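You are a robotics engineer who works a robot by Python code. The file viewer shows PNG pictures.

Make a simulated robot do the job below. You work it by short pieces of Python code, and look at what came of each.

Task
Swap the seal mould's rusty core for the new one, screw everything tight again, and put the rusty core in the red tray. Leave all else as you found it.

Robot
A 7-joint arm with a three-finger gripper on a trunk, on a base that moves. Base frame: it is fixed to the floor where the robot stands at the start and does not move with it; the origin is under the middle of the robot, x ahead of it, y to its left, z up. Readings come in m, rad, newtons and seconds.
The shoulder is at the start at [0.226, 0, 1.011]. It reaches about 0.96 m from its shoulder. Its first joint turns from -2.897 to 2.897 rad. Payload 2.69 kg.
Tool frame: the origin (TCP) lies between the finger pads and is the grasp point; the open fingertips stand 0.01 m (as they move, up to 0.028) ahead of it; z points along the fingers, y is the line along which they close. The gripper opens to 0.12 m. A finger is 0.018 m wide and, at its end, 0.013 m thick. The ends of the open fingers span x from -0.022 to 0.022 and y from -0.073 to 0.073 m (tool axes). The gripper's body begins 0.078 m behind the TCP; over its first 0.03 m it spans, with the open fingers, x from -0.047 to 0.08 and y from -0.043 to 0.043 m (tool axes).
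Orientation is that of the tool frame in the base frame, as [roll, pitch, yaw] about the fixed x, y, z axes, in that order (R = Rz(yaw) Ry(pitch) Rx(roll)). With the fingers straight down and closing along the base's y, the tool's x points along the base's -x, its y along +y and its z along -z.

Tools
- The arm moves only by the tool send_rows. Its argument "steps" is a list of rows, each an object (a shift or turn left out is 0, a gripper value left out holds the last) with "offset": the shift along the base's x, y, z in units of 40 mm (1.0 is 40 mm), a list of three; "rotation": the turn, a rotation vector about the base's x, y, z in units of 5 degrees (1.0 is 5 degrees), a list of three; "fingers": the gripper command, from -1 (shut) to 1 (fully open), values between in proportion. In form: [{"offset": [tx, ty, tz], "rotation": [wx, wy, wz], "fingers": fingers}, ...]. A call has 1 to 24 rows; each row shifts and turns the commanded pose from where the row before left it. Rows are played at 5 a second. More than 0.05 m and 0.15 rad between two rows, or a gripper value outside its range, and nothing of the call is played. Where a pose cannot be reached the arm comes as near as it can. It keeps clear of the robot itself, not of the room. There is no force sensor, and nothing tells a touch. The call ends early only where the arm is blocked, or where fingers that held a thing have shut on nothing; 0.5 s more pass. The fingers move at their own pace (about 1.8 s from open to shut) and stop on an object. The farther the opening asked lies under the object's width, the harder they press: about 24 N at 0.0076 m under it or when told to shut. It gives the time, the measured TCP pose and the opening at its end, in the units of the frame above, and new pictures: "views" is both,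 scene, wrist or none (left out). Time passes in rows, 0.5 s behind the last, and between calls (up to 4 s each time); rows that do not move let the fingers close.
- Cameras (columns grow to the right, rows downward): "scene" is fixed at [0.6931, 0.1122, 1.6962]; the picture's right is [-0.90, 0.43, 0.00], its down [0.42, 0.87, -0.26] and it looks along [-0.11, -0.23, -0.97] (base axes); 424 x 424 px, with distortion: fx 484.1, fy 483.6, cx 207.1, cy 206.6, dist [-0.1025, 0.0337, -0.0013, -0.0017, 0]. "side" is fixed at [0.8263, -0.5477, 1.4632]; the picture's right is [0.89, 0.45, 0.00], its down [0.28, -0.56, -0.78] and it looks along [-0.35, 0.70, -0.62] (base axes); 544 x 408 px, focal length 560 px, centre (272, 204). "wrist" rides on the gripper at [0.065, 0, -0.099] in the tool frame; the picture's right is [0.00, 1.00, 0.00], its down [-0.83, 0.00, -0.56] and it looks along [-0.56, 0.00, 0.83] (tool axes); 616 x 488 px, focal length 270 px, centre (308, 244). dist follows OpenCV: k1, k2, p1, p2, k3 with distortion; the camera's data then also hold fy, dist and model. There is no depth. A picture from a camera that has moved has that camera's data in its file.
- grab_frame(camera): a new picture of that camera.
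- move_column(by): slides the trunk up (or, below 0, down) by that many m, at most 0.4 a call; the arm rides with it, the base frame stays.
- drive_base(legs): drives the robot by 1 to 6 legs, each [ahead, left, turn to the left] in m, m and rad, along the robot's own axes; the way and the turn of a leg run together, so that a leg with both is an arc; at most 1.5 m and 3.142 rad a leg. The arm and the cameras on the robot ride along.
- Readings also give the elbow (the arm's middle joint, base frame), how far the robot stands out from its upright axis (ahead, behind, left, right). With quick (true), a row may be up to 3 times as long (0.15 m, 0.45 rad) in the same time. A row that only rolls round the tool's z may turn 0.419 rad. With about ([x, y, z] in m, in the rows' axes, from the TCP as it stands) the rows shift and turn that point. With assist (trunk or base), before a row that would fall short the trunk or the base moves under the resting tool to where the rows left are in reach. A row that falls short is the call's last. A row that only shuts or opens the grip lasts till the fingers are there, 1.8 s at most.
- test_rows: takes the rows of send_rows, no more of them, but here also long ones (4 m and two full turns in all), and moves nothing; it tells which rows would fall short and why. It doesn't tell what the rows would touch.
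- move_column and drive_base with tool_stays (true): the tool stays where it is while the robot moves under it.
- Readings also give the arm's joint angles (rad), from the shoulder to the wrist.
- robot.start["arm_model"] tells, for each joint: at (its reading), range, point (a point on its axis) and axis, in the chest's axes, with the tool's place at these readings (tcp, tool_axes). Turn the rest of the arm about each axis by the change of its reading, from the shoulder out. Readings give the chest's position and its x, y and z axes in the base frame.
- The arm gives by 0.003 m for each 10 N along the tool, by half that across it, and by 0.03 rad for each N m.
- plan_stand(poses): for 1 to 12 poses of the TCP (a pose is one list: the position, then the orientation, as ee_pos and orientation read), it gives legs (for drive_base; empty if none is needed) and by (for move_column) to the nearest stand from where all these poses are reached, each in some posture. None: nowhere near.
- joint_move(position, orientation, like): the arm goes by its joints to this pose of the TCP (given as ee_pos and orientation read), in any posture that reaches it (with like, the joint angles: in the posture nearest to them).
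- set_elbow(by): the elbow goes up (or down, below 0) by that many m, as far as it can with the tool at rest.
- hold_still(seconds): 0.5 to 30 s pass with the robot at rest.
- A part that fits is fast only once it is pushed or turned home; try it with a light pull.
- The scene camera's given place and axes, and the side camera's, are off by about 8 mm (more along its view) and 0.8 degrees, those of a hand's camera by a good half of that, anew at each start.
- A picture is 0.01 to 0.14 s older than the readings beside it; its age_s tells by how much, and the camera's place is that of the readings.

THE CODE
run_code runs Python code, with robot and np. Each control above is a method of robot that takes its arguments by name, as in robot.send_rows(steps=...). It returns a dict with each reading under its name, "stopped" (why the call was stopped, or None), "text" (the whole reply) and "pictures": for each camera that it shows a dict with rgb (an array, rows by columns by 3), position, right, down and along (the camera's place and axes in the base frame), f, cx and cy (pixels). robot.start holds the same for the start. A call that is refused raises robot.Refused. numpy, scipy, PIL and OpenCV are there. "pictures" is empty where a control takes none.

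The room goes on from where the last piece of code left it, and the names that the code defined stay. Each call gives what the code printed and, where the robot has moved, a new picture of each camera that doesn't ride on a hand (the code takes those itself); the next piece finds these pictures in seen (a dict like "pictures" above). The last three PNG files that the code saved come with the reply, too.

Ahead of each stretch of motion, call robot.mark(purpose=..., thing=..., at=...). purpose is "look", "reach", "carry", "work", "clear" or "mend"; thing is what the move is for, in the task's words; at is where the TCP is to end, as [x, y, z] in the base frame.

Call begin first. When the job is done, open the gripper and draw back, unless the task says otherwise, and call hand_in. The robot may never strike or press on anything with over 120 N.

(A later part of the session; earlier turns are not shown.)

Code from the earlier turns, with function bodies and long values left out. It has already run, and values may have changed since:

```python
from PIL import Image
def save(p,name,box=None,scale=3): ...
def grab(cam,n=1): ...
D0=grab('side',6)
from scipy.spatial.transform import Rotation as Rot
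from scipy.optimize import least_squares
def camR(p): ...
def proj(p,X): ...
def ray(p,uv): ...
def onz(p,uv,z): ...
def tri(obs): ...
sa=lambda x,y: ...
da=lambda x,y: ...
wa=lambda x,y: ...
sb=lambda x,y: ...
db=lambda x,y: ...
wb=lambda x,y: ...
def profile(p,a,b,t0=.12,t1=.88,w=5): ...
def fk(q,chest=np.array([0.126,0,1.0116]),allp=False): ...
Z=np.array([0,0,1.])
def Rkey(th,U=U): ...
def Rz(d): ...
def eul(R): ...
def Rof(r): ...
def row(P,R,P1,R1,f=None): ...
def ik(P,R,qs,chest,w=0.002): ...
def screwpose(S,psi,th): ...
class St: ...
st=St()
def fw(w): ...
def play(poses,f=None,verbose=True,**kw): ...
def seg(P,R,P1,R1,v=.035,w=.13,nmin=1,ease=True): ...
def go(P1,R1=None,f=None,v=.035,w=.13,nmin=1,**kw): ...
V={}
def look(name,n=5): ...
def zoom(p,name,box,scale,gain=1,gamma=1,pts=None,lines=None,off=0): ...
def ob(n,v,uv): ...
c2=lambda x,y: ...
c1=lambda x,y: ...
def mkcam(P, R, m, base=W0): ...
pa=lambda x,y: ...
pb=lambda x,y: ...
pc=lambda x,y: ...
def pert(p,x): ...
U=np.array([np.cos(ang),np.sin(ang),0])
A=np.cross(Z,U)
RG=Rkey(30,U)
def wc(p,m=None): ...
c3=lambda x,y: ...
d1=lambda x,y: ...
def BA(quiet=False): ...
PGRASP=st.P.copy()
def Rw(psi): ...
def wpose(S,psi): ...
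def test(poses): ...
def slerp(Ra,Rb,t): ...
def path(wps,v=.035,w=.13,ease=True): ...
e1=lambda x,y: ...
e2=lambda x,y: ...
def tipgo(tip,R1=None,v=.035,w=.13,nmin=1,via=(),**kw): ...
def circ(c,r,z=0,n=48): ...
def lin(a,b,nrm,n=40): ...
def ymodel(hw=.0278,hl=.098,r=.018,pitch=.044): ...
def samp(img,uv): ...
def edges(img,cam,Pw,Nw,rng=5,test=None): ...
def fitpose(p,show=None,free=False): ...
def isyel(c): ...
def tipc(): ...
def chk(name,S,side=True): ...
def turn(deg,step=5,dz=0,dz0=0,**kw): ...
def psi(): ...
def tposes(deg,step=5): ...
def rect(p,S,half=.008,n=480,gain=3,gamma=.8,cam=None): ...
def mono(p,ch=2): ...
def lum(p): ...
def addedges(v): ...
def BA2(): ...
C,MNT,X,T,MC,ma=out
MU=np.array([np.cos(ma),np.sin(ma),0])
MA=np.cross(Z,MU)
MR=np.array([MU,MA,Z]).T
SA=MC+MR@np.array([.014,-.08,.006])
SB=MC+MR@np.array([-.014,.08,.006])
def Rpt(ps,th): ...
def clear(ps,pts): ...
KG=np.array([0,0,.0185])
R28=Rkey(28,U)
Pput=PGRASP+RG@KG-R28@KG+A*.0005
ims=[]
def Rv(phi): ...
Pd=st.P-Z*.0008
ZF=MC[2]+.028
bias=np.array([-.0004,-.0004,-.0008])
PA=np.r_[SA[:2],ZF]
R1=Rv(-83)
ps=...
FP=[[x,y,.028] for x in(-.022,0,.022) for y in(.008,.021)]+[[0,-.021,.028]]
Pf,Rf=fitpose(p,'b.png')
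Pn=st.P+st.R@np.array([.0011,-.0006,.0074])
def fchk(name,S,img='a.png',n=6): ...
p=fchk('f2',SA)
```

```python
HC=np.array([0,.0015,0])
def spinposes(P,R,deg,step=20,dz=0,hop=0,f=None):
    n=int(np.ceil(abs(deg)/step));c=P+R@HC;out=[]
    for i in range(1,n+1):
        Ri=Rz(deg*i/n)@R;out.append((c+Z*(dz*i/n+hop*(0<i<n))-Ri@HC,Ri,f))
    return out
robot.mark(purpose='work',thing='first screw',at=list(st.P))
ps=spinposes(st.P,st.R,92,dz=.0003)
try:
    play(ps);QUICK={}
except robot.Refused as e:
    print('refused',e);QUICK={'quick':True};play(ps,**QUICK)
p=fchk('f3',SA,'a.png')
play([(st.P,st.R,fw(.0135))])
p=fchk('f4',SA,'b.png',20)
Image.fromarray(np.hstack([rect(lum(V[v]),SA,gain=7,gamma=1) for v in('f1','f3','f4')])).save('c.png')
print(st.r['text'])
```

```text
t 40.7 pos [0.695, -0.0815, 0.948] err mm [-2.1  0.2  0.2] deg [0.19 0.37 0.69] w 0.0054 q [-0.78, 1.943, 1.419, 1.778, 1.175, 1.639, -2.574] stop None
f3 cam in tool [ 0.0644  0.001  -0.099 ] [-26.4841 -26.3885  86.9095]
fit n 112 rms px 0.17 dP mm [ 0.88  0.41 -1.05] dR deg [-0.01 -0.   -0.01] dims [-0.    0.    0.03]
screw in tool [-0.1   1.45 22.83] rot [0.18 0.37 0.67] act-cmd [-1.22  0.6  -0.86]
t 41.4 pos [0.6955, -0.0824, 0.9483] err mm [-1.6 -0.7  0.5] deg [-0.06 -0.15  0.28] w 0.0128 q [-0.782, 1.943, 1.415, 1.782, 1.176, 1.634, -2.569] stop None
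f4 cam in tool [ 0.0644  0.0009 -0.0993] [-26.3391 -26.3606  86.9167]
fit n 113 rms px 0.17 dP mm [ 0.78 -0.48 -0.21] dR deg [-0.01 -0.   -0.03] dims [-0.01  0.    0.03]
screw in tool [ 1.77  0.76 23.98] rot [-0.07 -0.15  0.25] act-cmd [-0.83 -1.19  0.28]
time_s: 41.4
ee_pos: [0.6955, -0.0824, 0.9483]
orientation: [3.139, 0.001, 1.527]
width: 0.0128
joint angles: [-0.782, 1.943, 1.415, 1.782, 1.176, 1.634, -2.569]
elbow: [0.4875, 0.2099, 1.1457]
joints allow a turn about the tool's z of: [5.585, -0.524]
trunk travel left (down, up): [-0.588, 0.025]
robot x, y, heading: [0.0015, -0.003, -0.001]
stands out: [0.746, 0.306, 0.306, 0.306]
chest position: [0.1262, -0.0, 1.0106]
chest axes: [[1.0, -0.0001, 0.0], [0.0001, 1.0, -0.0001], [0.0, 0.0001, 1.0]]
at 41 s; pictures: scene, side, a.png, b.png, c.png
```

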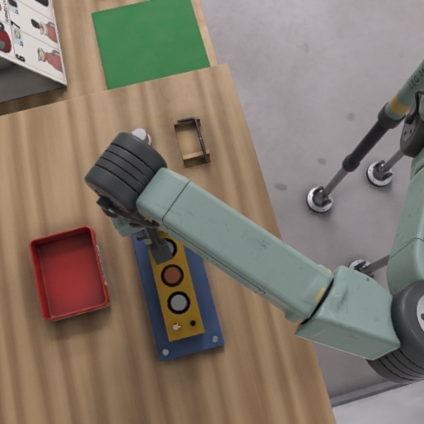

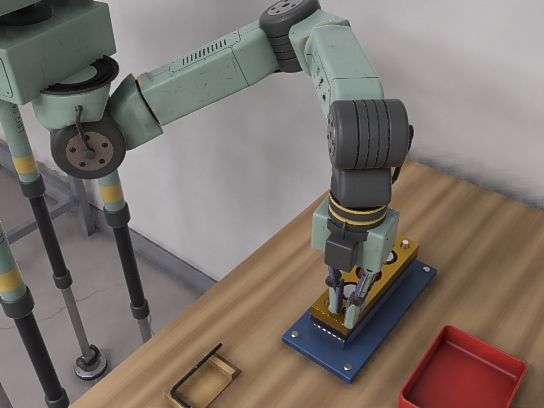

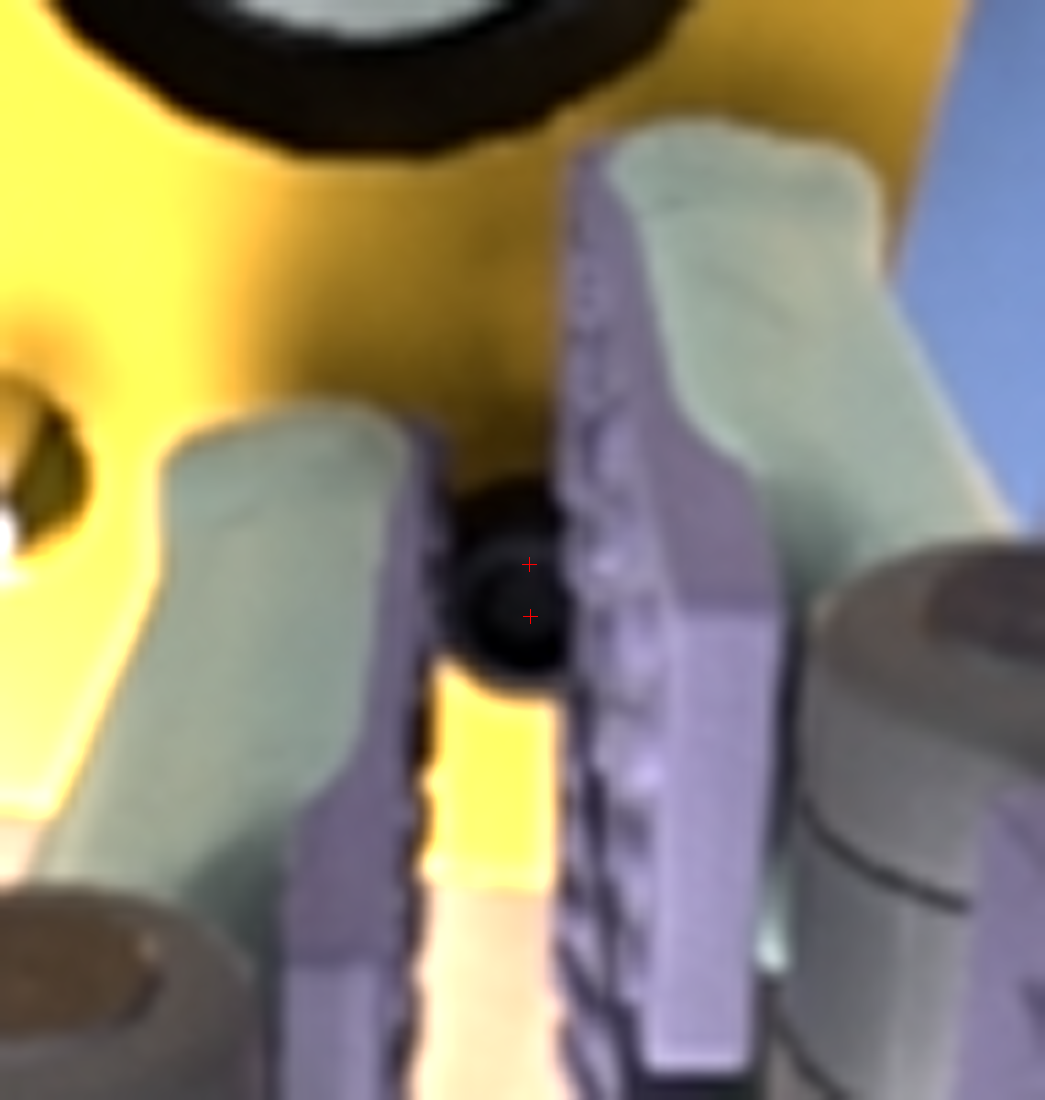

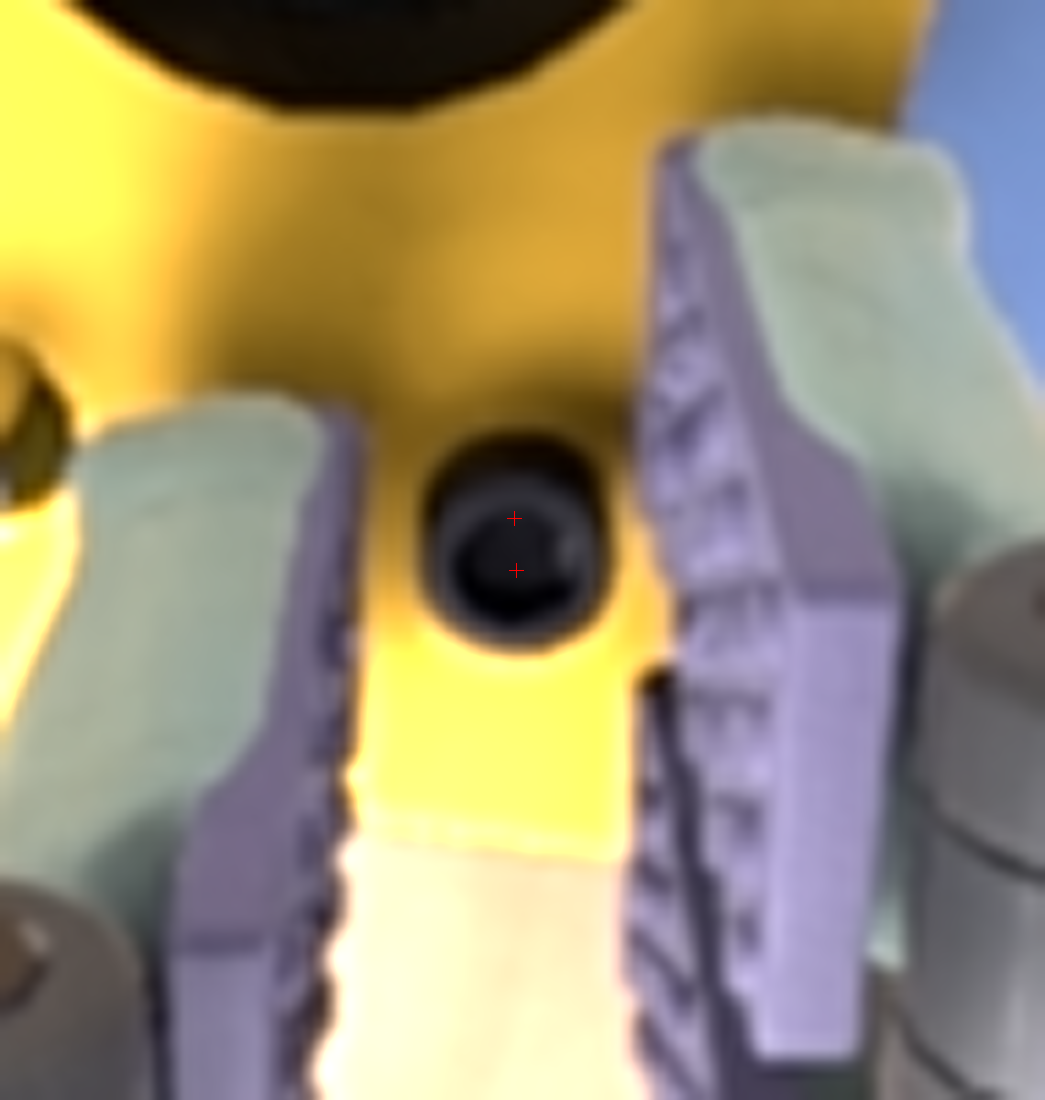

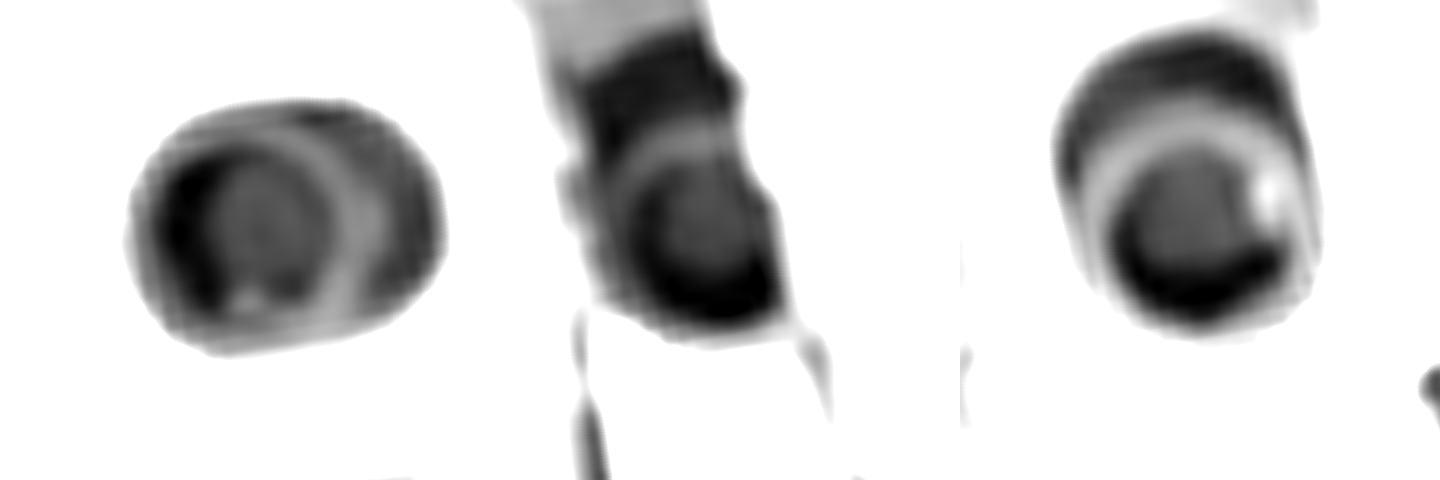

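```python
def phi(): y=st.R[:,1];return np.degrees(np.arctan2(y@MA,y@MU))
def headfit(p,S,cam=None,dz0=0,show=False,free=False):
    cam=cam or p['cam'];L=lum(p)['flt']
    t=np.linspace(0,2*np.pi,72,endpoint=False);dirs=np.c_[np.cos(t),np.sin(t)]
    def sup(x):
        c=S+Z*x[0]+MU*x[2]+MA*x[3]
        Pw=np.vstack([c+circ((0,0),r,z,90)[0] for r,z in((.0046,0),(.005,-.0005),(.005,-.006))]);uv=proj(cam,Pw)
        d=uv@dirs.T;return d.max(0)+x[1]*1000,uv[d.argmax(0)]
    x=np.array([dz0,0,0,0.])
    for it in range(3):
        h,q=sup(x);s=np.arange(-3.5,3.51,.1);c=samp(p['flt'],q[:,None]+dirs[:,None]*s[None,:,None]);l=c@[.299,.587,.114]
        g=np.gradient(l,axis=1);i=g.argmax(1);wt=np.clip(g-.4*g.max(1)[:,None],0,None);off=(wt*s).sum(1)/(wt.sum(1)+1e-9)
        co=samp(p['flt'],q+dirs*(off+2)[:,None]);ci=samp(p['flt'],q+dirs*(off-2)[:,None])
        ok=(co[:,0]>1.8*co[:,2])&(co[:,0]>ci[:,0]+18)&(ci[:,0]<50)
        m=(q*dirs).sum(1)+off
        r=least_squares(lambda x:np.r_[(sup(x)[0]-m)[ok]/.4,x[1]/.0003,x[2:]/(.002 if free else 1e-5)],x,x_scale=1e-3,loss='soft_l1');x=r.x
    return round(x[0]*1000,2),int(ok.sum()),(x[1:]*1000).round(2)
for v,S in(('w6',SA),('w10',SA),('w11',SB),('w15',SB),('f1',SA),('f1',SB),('f4',SA)):print(v,headfit(V[v],S))
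def stroke(a0,a1,dz=0,shift=np.zeros(3),grip=.002,opn=.0135,hop=.0015,release=True,step=23.5):
    ps=[];P,R=st.P+shift,st.R
    back=(a0-phi()+180)%360-180
    if abs(back)>.5: ps+=spinposes(P,R,back,23.5,hop=hop);P,R=ps[-1][:2]
    ps+=[(P,R,None),(P,R,fw(grip))]
    ps+=spinposes(P,R,a1-a0,step,dz=dz);P,R=ps[-1][:2]
    if release: ps+=[(P,R,None),(P,R,fw(opn))]
    return play(ps)
TURN={'A':59+92,'B':87}
robot.mark(purpose='work',thing='first screw',at=list(st.P))
for k in range(3):
    r=stroke(-83,31,dz=.0003,shift=np.array([-.0002,.0006,-.0006])*(k==0));TURN['A']+=114
    p=fchk('fa%d'%k,SA,'b.png',10);print('turned',TURN['A'],'rise',headfit(p,SA))
    if r['stopped']:break
Image.fromarray(np.hstack([rect(lum(V[v]),SA,gain=7,gamma=1) for v in('fa0','fa1','fa2')])).save('c.png')
```

```text
w6 (np.float64(0.01), 32, array([-0.75, -0.  ,  0.  ]))
w10 (np.float64(0.32), 72, array([-0.73,  0.  ,  0.  ]))
w11 (np.float64(-0.03), 36, array([-0.86,  0.  , -0.  ]))
w15 (np.float64(0.3), 72, array([-0.66,  0.  ,  0.  ]))
f1 (np.float64(0.01), 72, array([-0.67, -0.  ,  0.01]))
f1 (np.float64(0.28), 72, array([-0.69, -0.01, -0.  ]))
f4 (np.float64(0.17), 70, array([-0.6 ,  0.01,  0.  ]))
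t 45.0 pos [0.6957, -0.0837, 0.9482] err mm [-1.3 -2.   0.7] deg [-0.08  0.07  0.4 ] w 0.0128 q [-0.792, 1.997, 1.461, 1.785, 1.129, 1.58, -2.934] stop None
fa0 cam in tool [ 0.0664 -0.0016 -0.0983] [-26.4159 -26.3489  86.8632]
fit n 120 rms px 0.2 dP mm [-0.81  0.92 -1.14] dR deg [-0.03  0.    0.02] dims [ 0.02 -0.    0.04]
screw in tool [ 0.78  2.73 22.95] rot [-0.11  0.07  0.42] act-cmd [-2.09 -1.12 -0.45]
turned 265 rise (np.float64(0.77), 50, array([-0.68,  0.  ,  0.  ]))
t 49.2 pos [0.6954, -0.082, 0.9478] err mm [-1.6 -0.3 -0. ] deg [0.02 0.29 0.23] w 0.0128 q [-0.792, 2.011, 1.47, 1.778, 1.117, 1.574, -2.918] stop None
fa1 cam in tool [ 0.064   0.0015 -0.0991] [-26.5396 -26.4999  86.8722]
fit n 122 rms px 0.15 dP mm [ 0.36  0.   -0.03] dR deg [-0.04 -0.   -0.05] dims [ 0.01 -0.    0.05]
screw in tool [ 0.27  1.73 23.66] rot [-0.01  0.28  0.18] act-cmd [-1.23 -0.34 -0.03]
turned 379 rise (np.float64(1.09), 63, array([-0.65,  0.01,  0.  ]))
t 53.4 pos [0.6952, -0.0817, 0.9483] err mm [-1.8 -0.   0.2] deg [-0.25  0.01 -0.  ] w 0.0128 q [-0.798, 2.016, 1.471, 1.784, 1.114, 1.562, -2.913] stop None
fa2 cam in tool [ 0.0657  0.0004 -0.1   ] [-26.4948 -26.3056  86.8878]
fit n 119 rms px 0.15 dP mm [0.32 0.06 0.04] dR deg [-0.02 -0.01 -0.03] dims [ 0.01 -0.    0.04]
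screw in tool [ 0.01  1.76 24.23] rot [-0.27  0.   -0.03] act-cmd [-1.46  0.01  0.23]
turned 493 rise (np.float64(1.42), 62, array([-0.65,  0.01,  0.  ]))
at 53 s; pictures: scene, side, b.png, c.png
```

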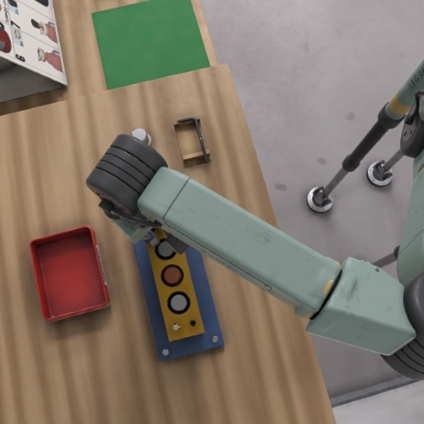

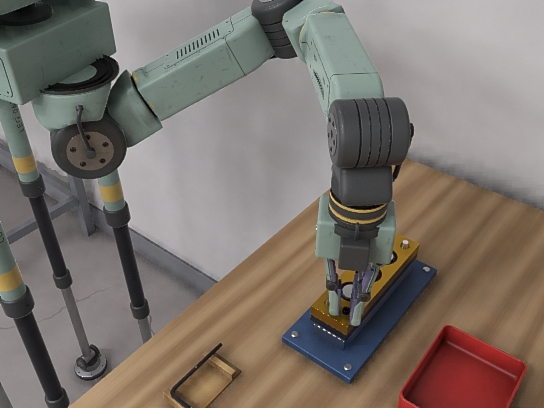

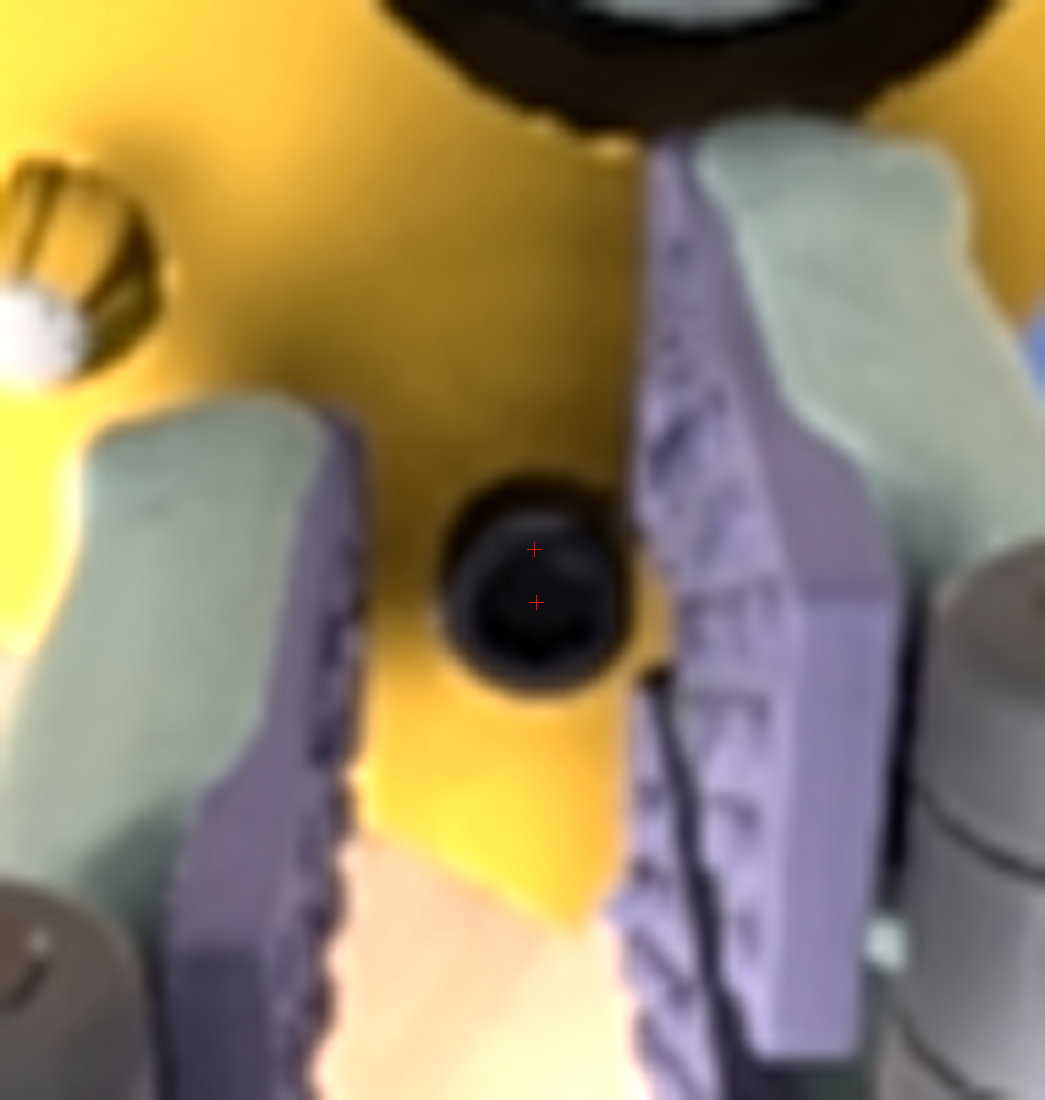

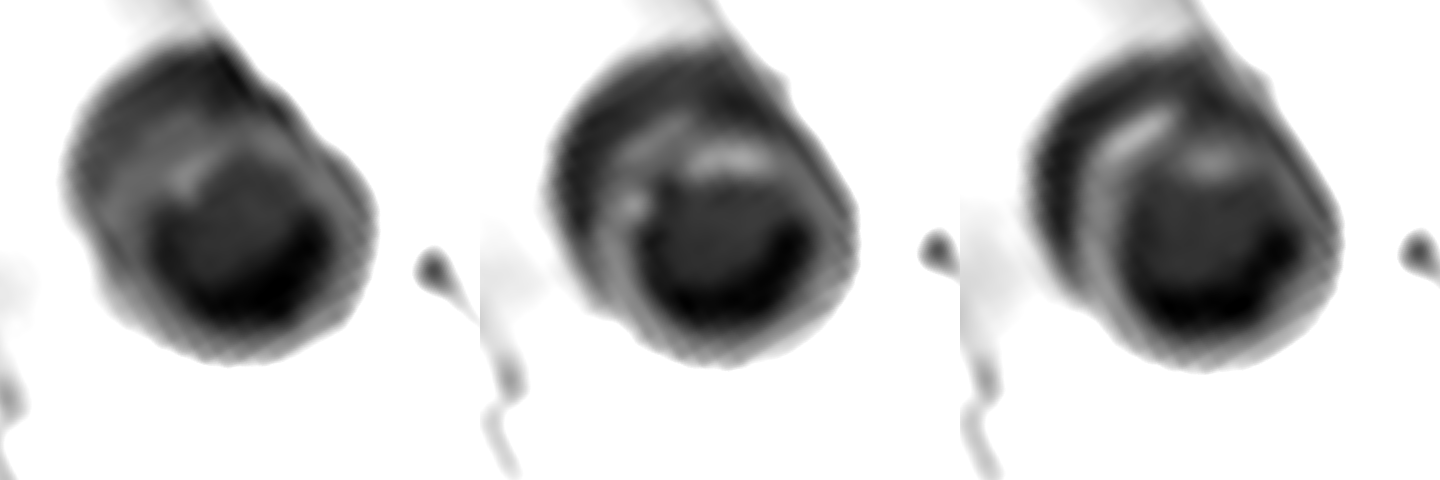

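```python
RISE=[]
for k in range(3,9):
    r=stroke(-83,32,dz=.0002,shift=Z*(-.0002 if k>3 else -.0006)+np.array([.0002,.0002,0])*(k==3));TURN['A']+=115
    p=fchk('fa%d'%k,SA,'b.png',8);h=headfit(p,SA,dz0=TURN['A']/360e3);print('turned',TURN['A'],'expected',round(TURN['A']/360,2),'rise',h)
    if r['stopped'] or abs(h[0]-TURN['A']/360)>.3:break
zoom(grab('side',4),'c.png',(305,255,385,335),12,gain=1.4)
```

```text
t 57.5 pos [0.6974, -0.082, 0.9472] err mm [ 0.2 -0.5 -0.5] deg [0.05 0.04 0.49] w 0.0128 q [-0.787, 1.979, 1.447, 1.78, 1.145, 1.599, -2.957] stop None
fa3 cam in tool [ 0.0664 -0.0014 -0.1001] [-26.4766 -26.4408  86.9117]
fit n 120 rms px 0.16 dP mm [-0.95 -0.06  0.32] dR deg [-0.02  0.01 -0.  ] dims [ 0.01 -0.01  0.04]
screw in tool [ 0.55  1.01 23.42] rot [0.02 0.05 0.49] act-cmd [-0.74 -0.58 -0.18]
turned 608 expected 1.69 rise (np.float64(1.74), 66, array([-0.59,  0.  ,  0.  ]))
t 61.6 pos [0.6969, -0.0817, 0.9473] err mm [-0.3 -0.2 -0.4] deg [-0.29  0.3   0.03] w 0.0128 q [-0.792, 1.977, 1.445, 1.782, 1.141, 1.597, -2.946] stop None
fa4 cam in tool [ 0.0655 -0.001  -0.1001] [-26.612  -26.5248  86.9313]
fit n 121 rms px 0.16 dP mm [-0.93 -0.06  0.22] dR deg [-0.03 -0.    0.01] dims [ 0.   -0.01  0.04]
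screw in tool [ 0.21  1.49 23.41] rot [-0.32  0.29  0.04] act-cmd [-1.22 -0.28 -0.18]
turned 723 expected 2.01 rise (np.float64(1.99), 61, array([-0.61,  0.01,  0.  ]))
t 65.6 pos [0.6959, -0.0817, 0.9488] err mm [-1.3 -0.2  1.1] deg [-0.15  0.41  0.32] w 0.0128 q [-0.789, 1.99, 1.457, 1.778, 1.131, 1.59, -2.944] stop None
fa5 cam in tool [ 0.0651 -0.0016 -0.0984] [-26.3963 -26.4859  86.9687]
fit n 121 rms px 0.19 dP mm [-0.09 -0.21 -1.08] dR deg [-0.04  0.   -0.03] dims [ 0.01 -0.    0.04]
screw in tool [ 0.22  1.73 23.6 ] rot [-0.19  0.41  0.28] act-cmd [-1.39 -0.43  0.02]
turned 838 expected 2.33 rise (np.float64(2.38), 60, array([-0.62,  0.  ,  0.  ]))
t 69.7 pos [0.6961, -0.0826, 0.9475] err mm [-1.1 -1.1 -0.2] deg [-0.18  0.15  0.37] w 0.0128 q [-0.792, 2.004, 1.466, 1.782, 1.122, 1.574, -2.943] stop None
fa6 cam in tool [ 0.0643 -0.0003 -0.099 ] [-26.5793 -26.417   86.9059]
fit n 120 rms px 0.21 dP mm [-0.39  0.46 -0.4 ] dR deg [-0.03  0.   -0.01] dims [ 0.01 -0.    0.05]
screw in tool [ 0.45  1.8  22.99] rot [-0.21  0.15  0.36] act-cmd [-1.48 -0.66 -0.6 ]
turned 953 expected 2.65 rise (np.float64(2.7), 52, array([-0.66,  0.  ,  0.  ]))
t 73.4 pos [0.6955, -0.0807, 0.9476] err mm [-1.7  0.8 -0.1] deg [-0.15 -0.09  0.26] w 0.0128 q [-0.796, 2.009, 1.466, 1.784, 1.122, 1.571, -2.939] stop None
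fa7 cam in tool [ 0.064  -0.0018 -0.0985] [-26.4375 -26.3218  86.9588]
fit n 120 rms px 0.16 dP mm [ 0.28 -0.73 -0.61] dR deg [-0.03  0.   -0.03] dims [ 0.01 -0.    0.05]
screw in tool [-0.17  1.39 22.89] rot [-0.18 -0.09  0.23] act-cmd [-1.41  0.05 -0.71]
turned 1068 expected 2.97 rise (np.float64(2.99), 59, array([-0.56,  0.  ,  0.  ]))
t 77.2 pos [0.6955, -0.0812, 0.9475] err mm [-1.7  0.3 -0.2] deg [-0.08 -0.13  0.55] w 0.0131 q [-0.796, 2.025, 1.482, 1.785, 1.108, 1.555, -2.939] stop None
fa8 cam in tool [ 0.064   0.0002 -0.1   ] [-26.3922 -26.4378  86.7728]
fit n 119 rms px 0.17 dP mm [ 0.21 -0.79 -0.63] dR deg [-0.05  0.01  0.02] dims [ 0.01 -0.    0.04]
screw in tool [ 0.3   1.64 22.77] rot [-0.13 -0.12  0.57] act-cmd [-1.48 -0.51 -0.83]
turned 1183 expected 3.29 rise (np.float64(3.13), 57, array([-0.55,  0.  ,  0.  ]))
side noise 1.0808228761207752
at 77 s; pictures: scene, side, b.png, c.png
```

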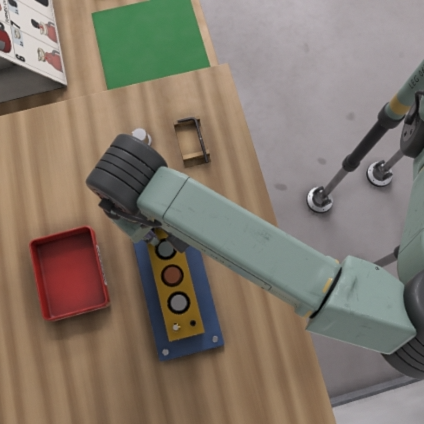

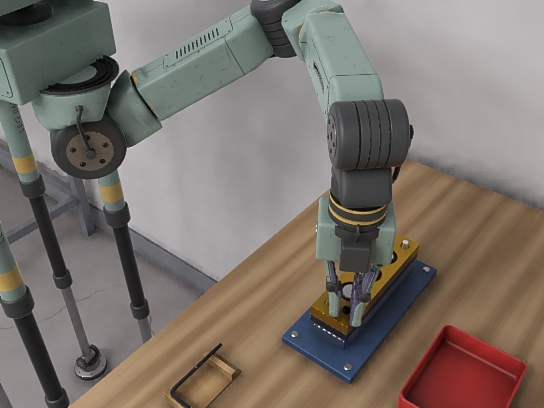

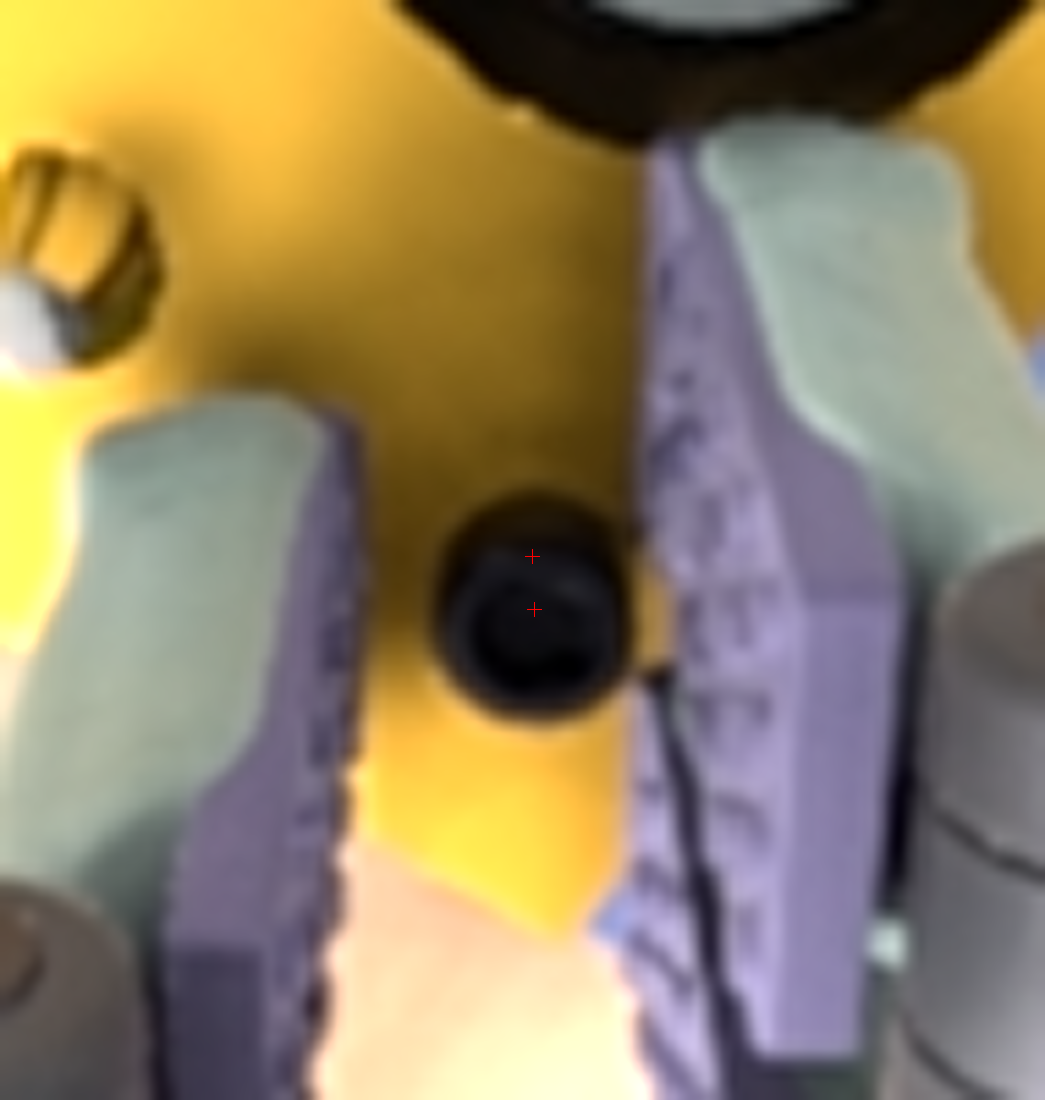

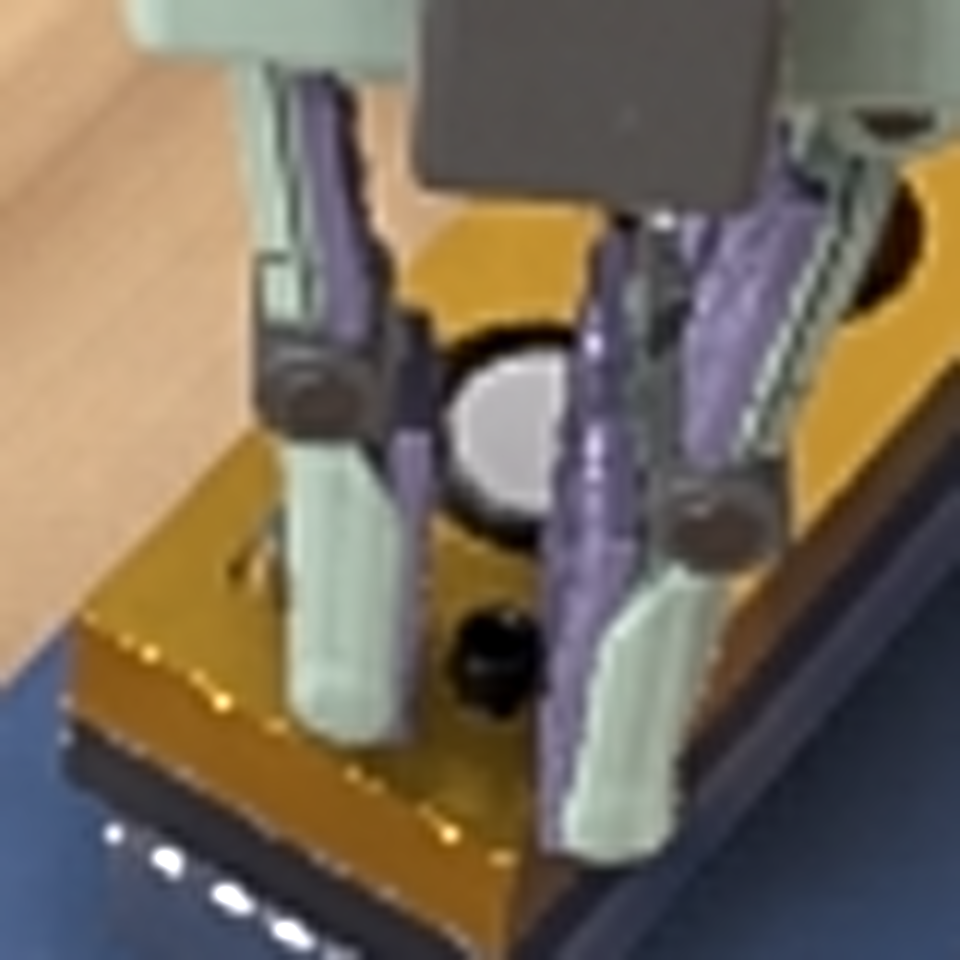

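```python
r=stroke(-83,32,dz=.003,release=False);TURN['A']+=115
p=fchk('fa9',SA,'b.png',8);print([headfit(p,SA,dz0=d) for d in(.0035,.006)])
zoom(grab('side',4),'c.png',(305,255,385,335),12,gain=1.4)
```

```text
t 80.8 pos [0.6957, -0.0808, 0.9477] err mm [-1.5  0.7 -3. ] deg [0.11 0.2  0.09] w 0.007 q [-0.787, 1.97, 1.438, 1.78, 1.15, 1.611, -2.953] stop None
fa9 cam in tool [ 0.0634 -0.0004 -0.0987] [-26.5754 -26.4054  87.023 ]
fit n 119 rms px 0.15 dP mm [ 0.26 -0.78 -0.71] dR deg [-0.03  0.    0.02] dims [ 0.01 -0.    0.04]
screw in tool [-0.1   1.35 22.88] rot [0.08 0.2  0.1 ] act-cmd [-1.23 -0.1  -3.72]
[(np.float64(3.25), 22, array([-0.4,  0. ,  0. ])), (np.float64(3.25), 22, array([-0.4,  0. ,  0. ]))]
side noise 1.0827136416480403
at 81 s; pictures: scene, side, b.png, c.png
```

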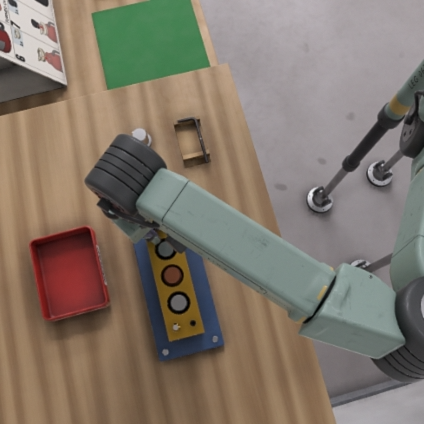

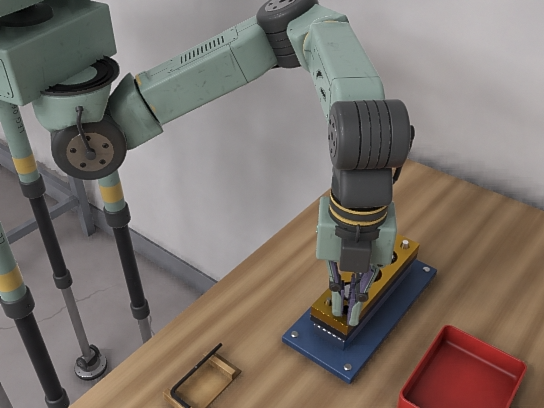

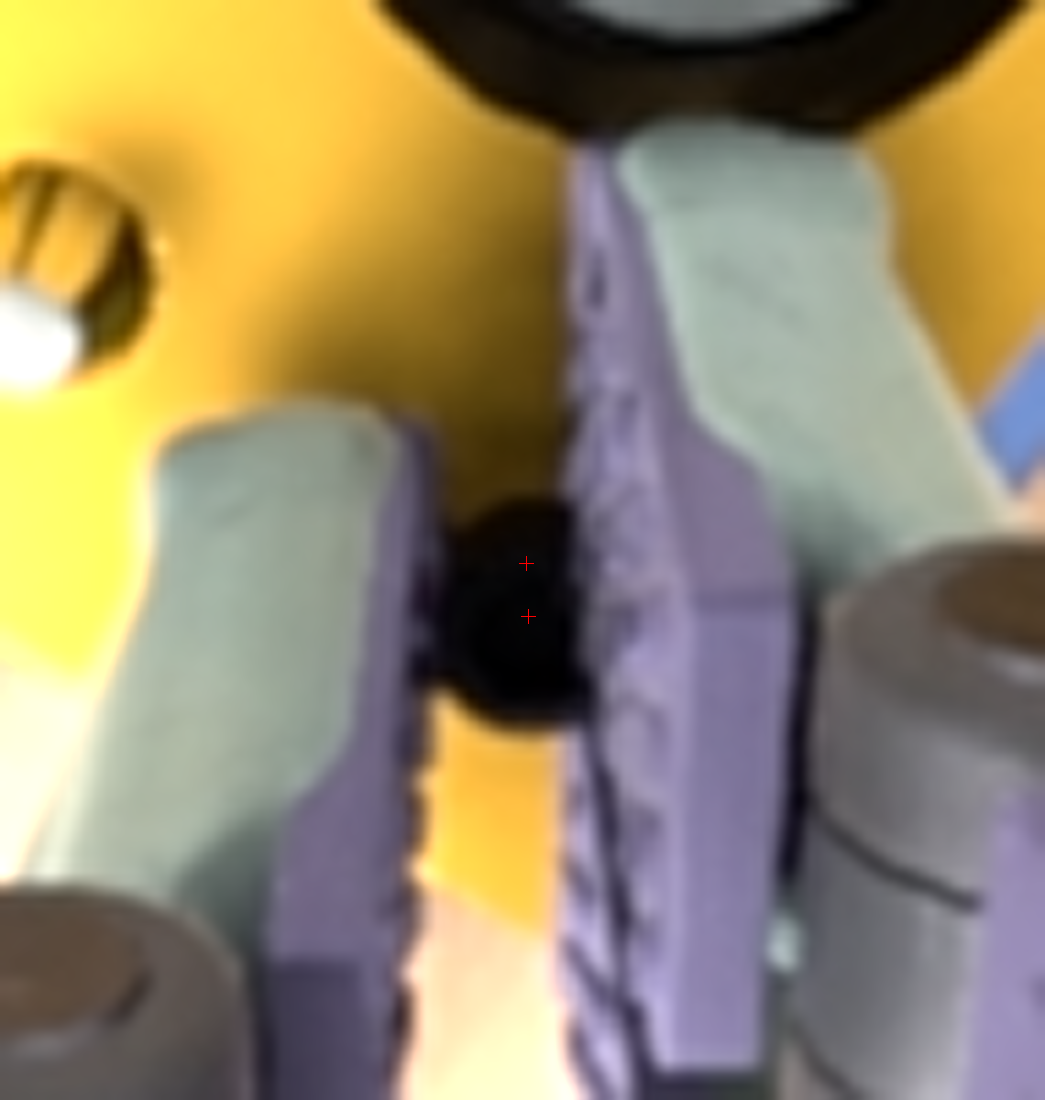

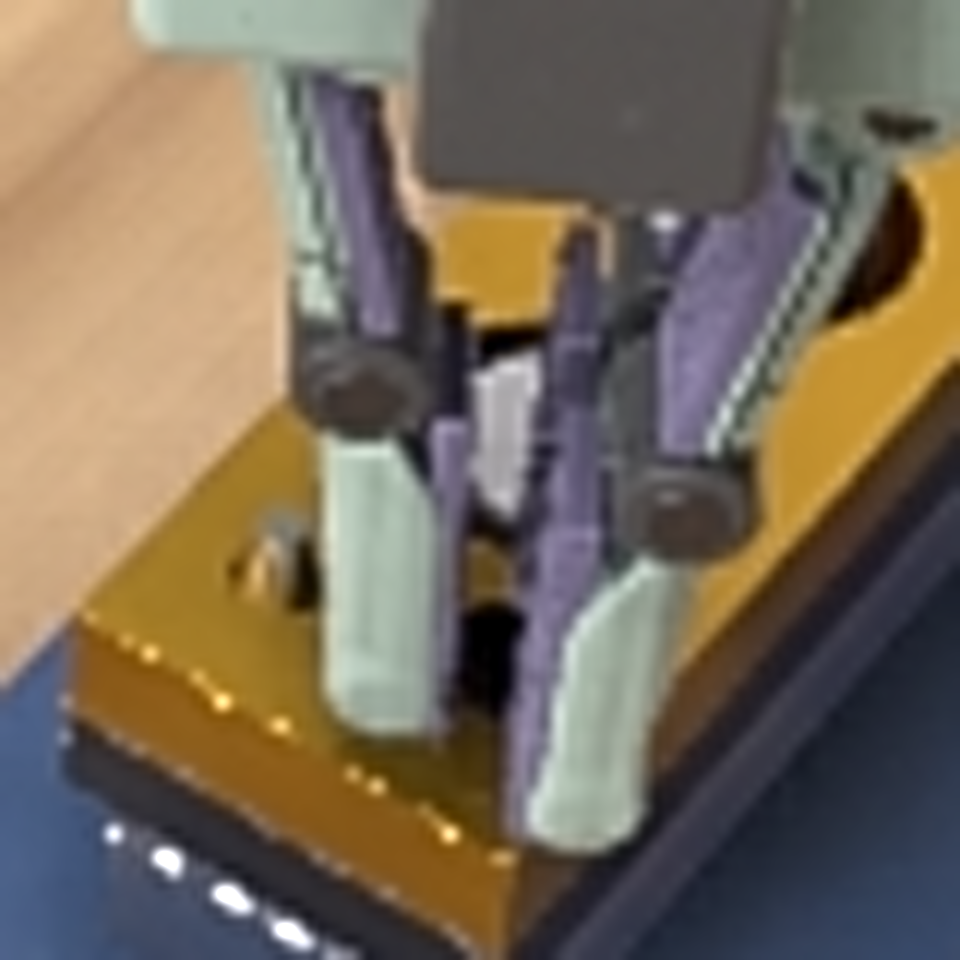

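```python
Pn=st.P-Z*.0028
play([(Pn,st.R),(Pn,st.R),(Pn,st.R,fw(.0135))])
p=fchk('fa10',SA,'b.png',15);print(TURN['A']/360,headfit(p,SA,dz0=.0035))
Image.fromarray(np.hstack([rect(lum(V[v]),SA+Z*.003,gain=8,gamma=1) for v in('fa7','fa8','fa10')])).save('a.png')
p['side']=grab('side',10);zoom(p['side'],'c.png',(305,255,385,335),12,gain=1.4)
print(headfit(p['side'],SA,cam=C['side'],dz0=.003),headfit(D0,SA,cam=C['side']))
```

```text
t 81.7 pos [0.6957, -0.0831, 0.9461] err mm [-1.5 -1.6 -1.8] deg [0.15 0.09 0.09] w 0.0131 q [-0.785, 1.97, 1.438, 1.78, 1.152, 1.609, -2.955] stop None
fa10 cam in tool [ 0.064   0.0012 -0.1012] [-26.6415 -26.3814  86.7844]
fit n 121 rms px 0.17 dP mm [0.26 0.76 1.19] dR deg [-0.04  0.   -0.  ] dims [ 0.02 -0.01  0.04]
screw in tool [ 0.62  1.57 23.19] rot [0.11 0.09 0.09] act-cmd [-1.23 -0.86 -0.62]
3.6055555555555556 (np.float64(3.44), 59, array([-0.49,  0.  ,  0.  ]))
side noise 1.0837573423721845
(np.float64(2.55), 39, array([-0.14,  0.  ,  0.  ])) (np.float64(-0.13), 72, array([-0.37,  0.  ,  0.  ]))
at 82 s; pictures: scene, side, b.png, a.png, c.png
```

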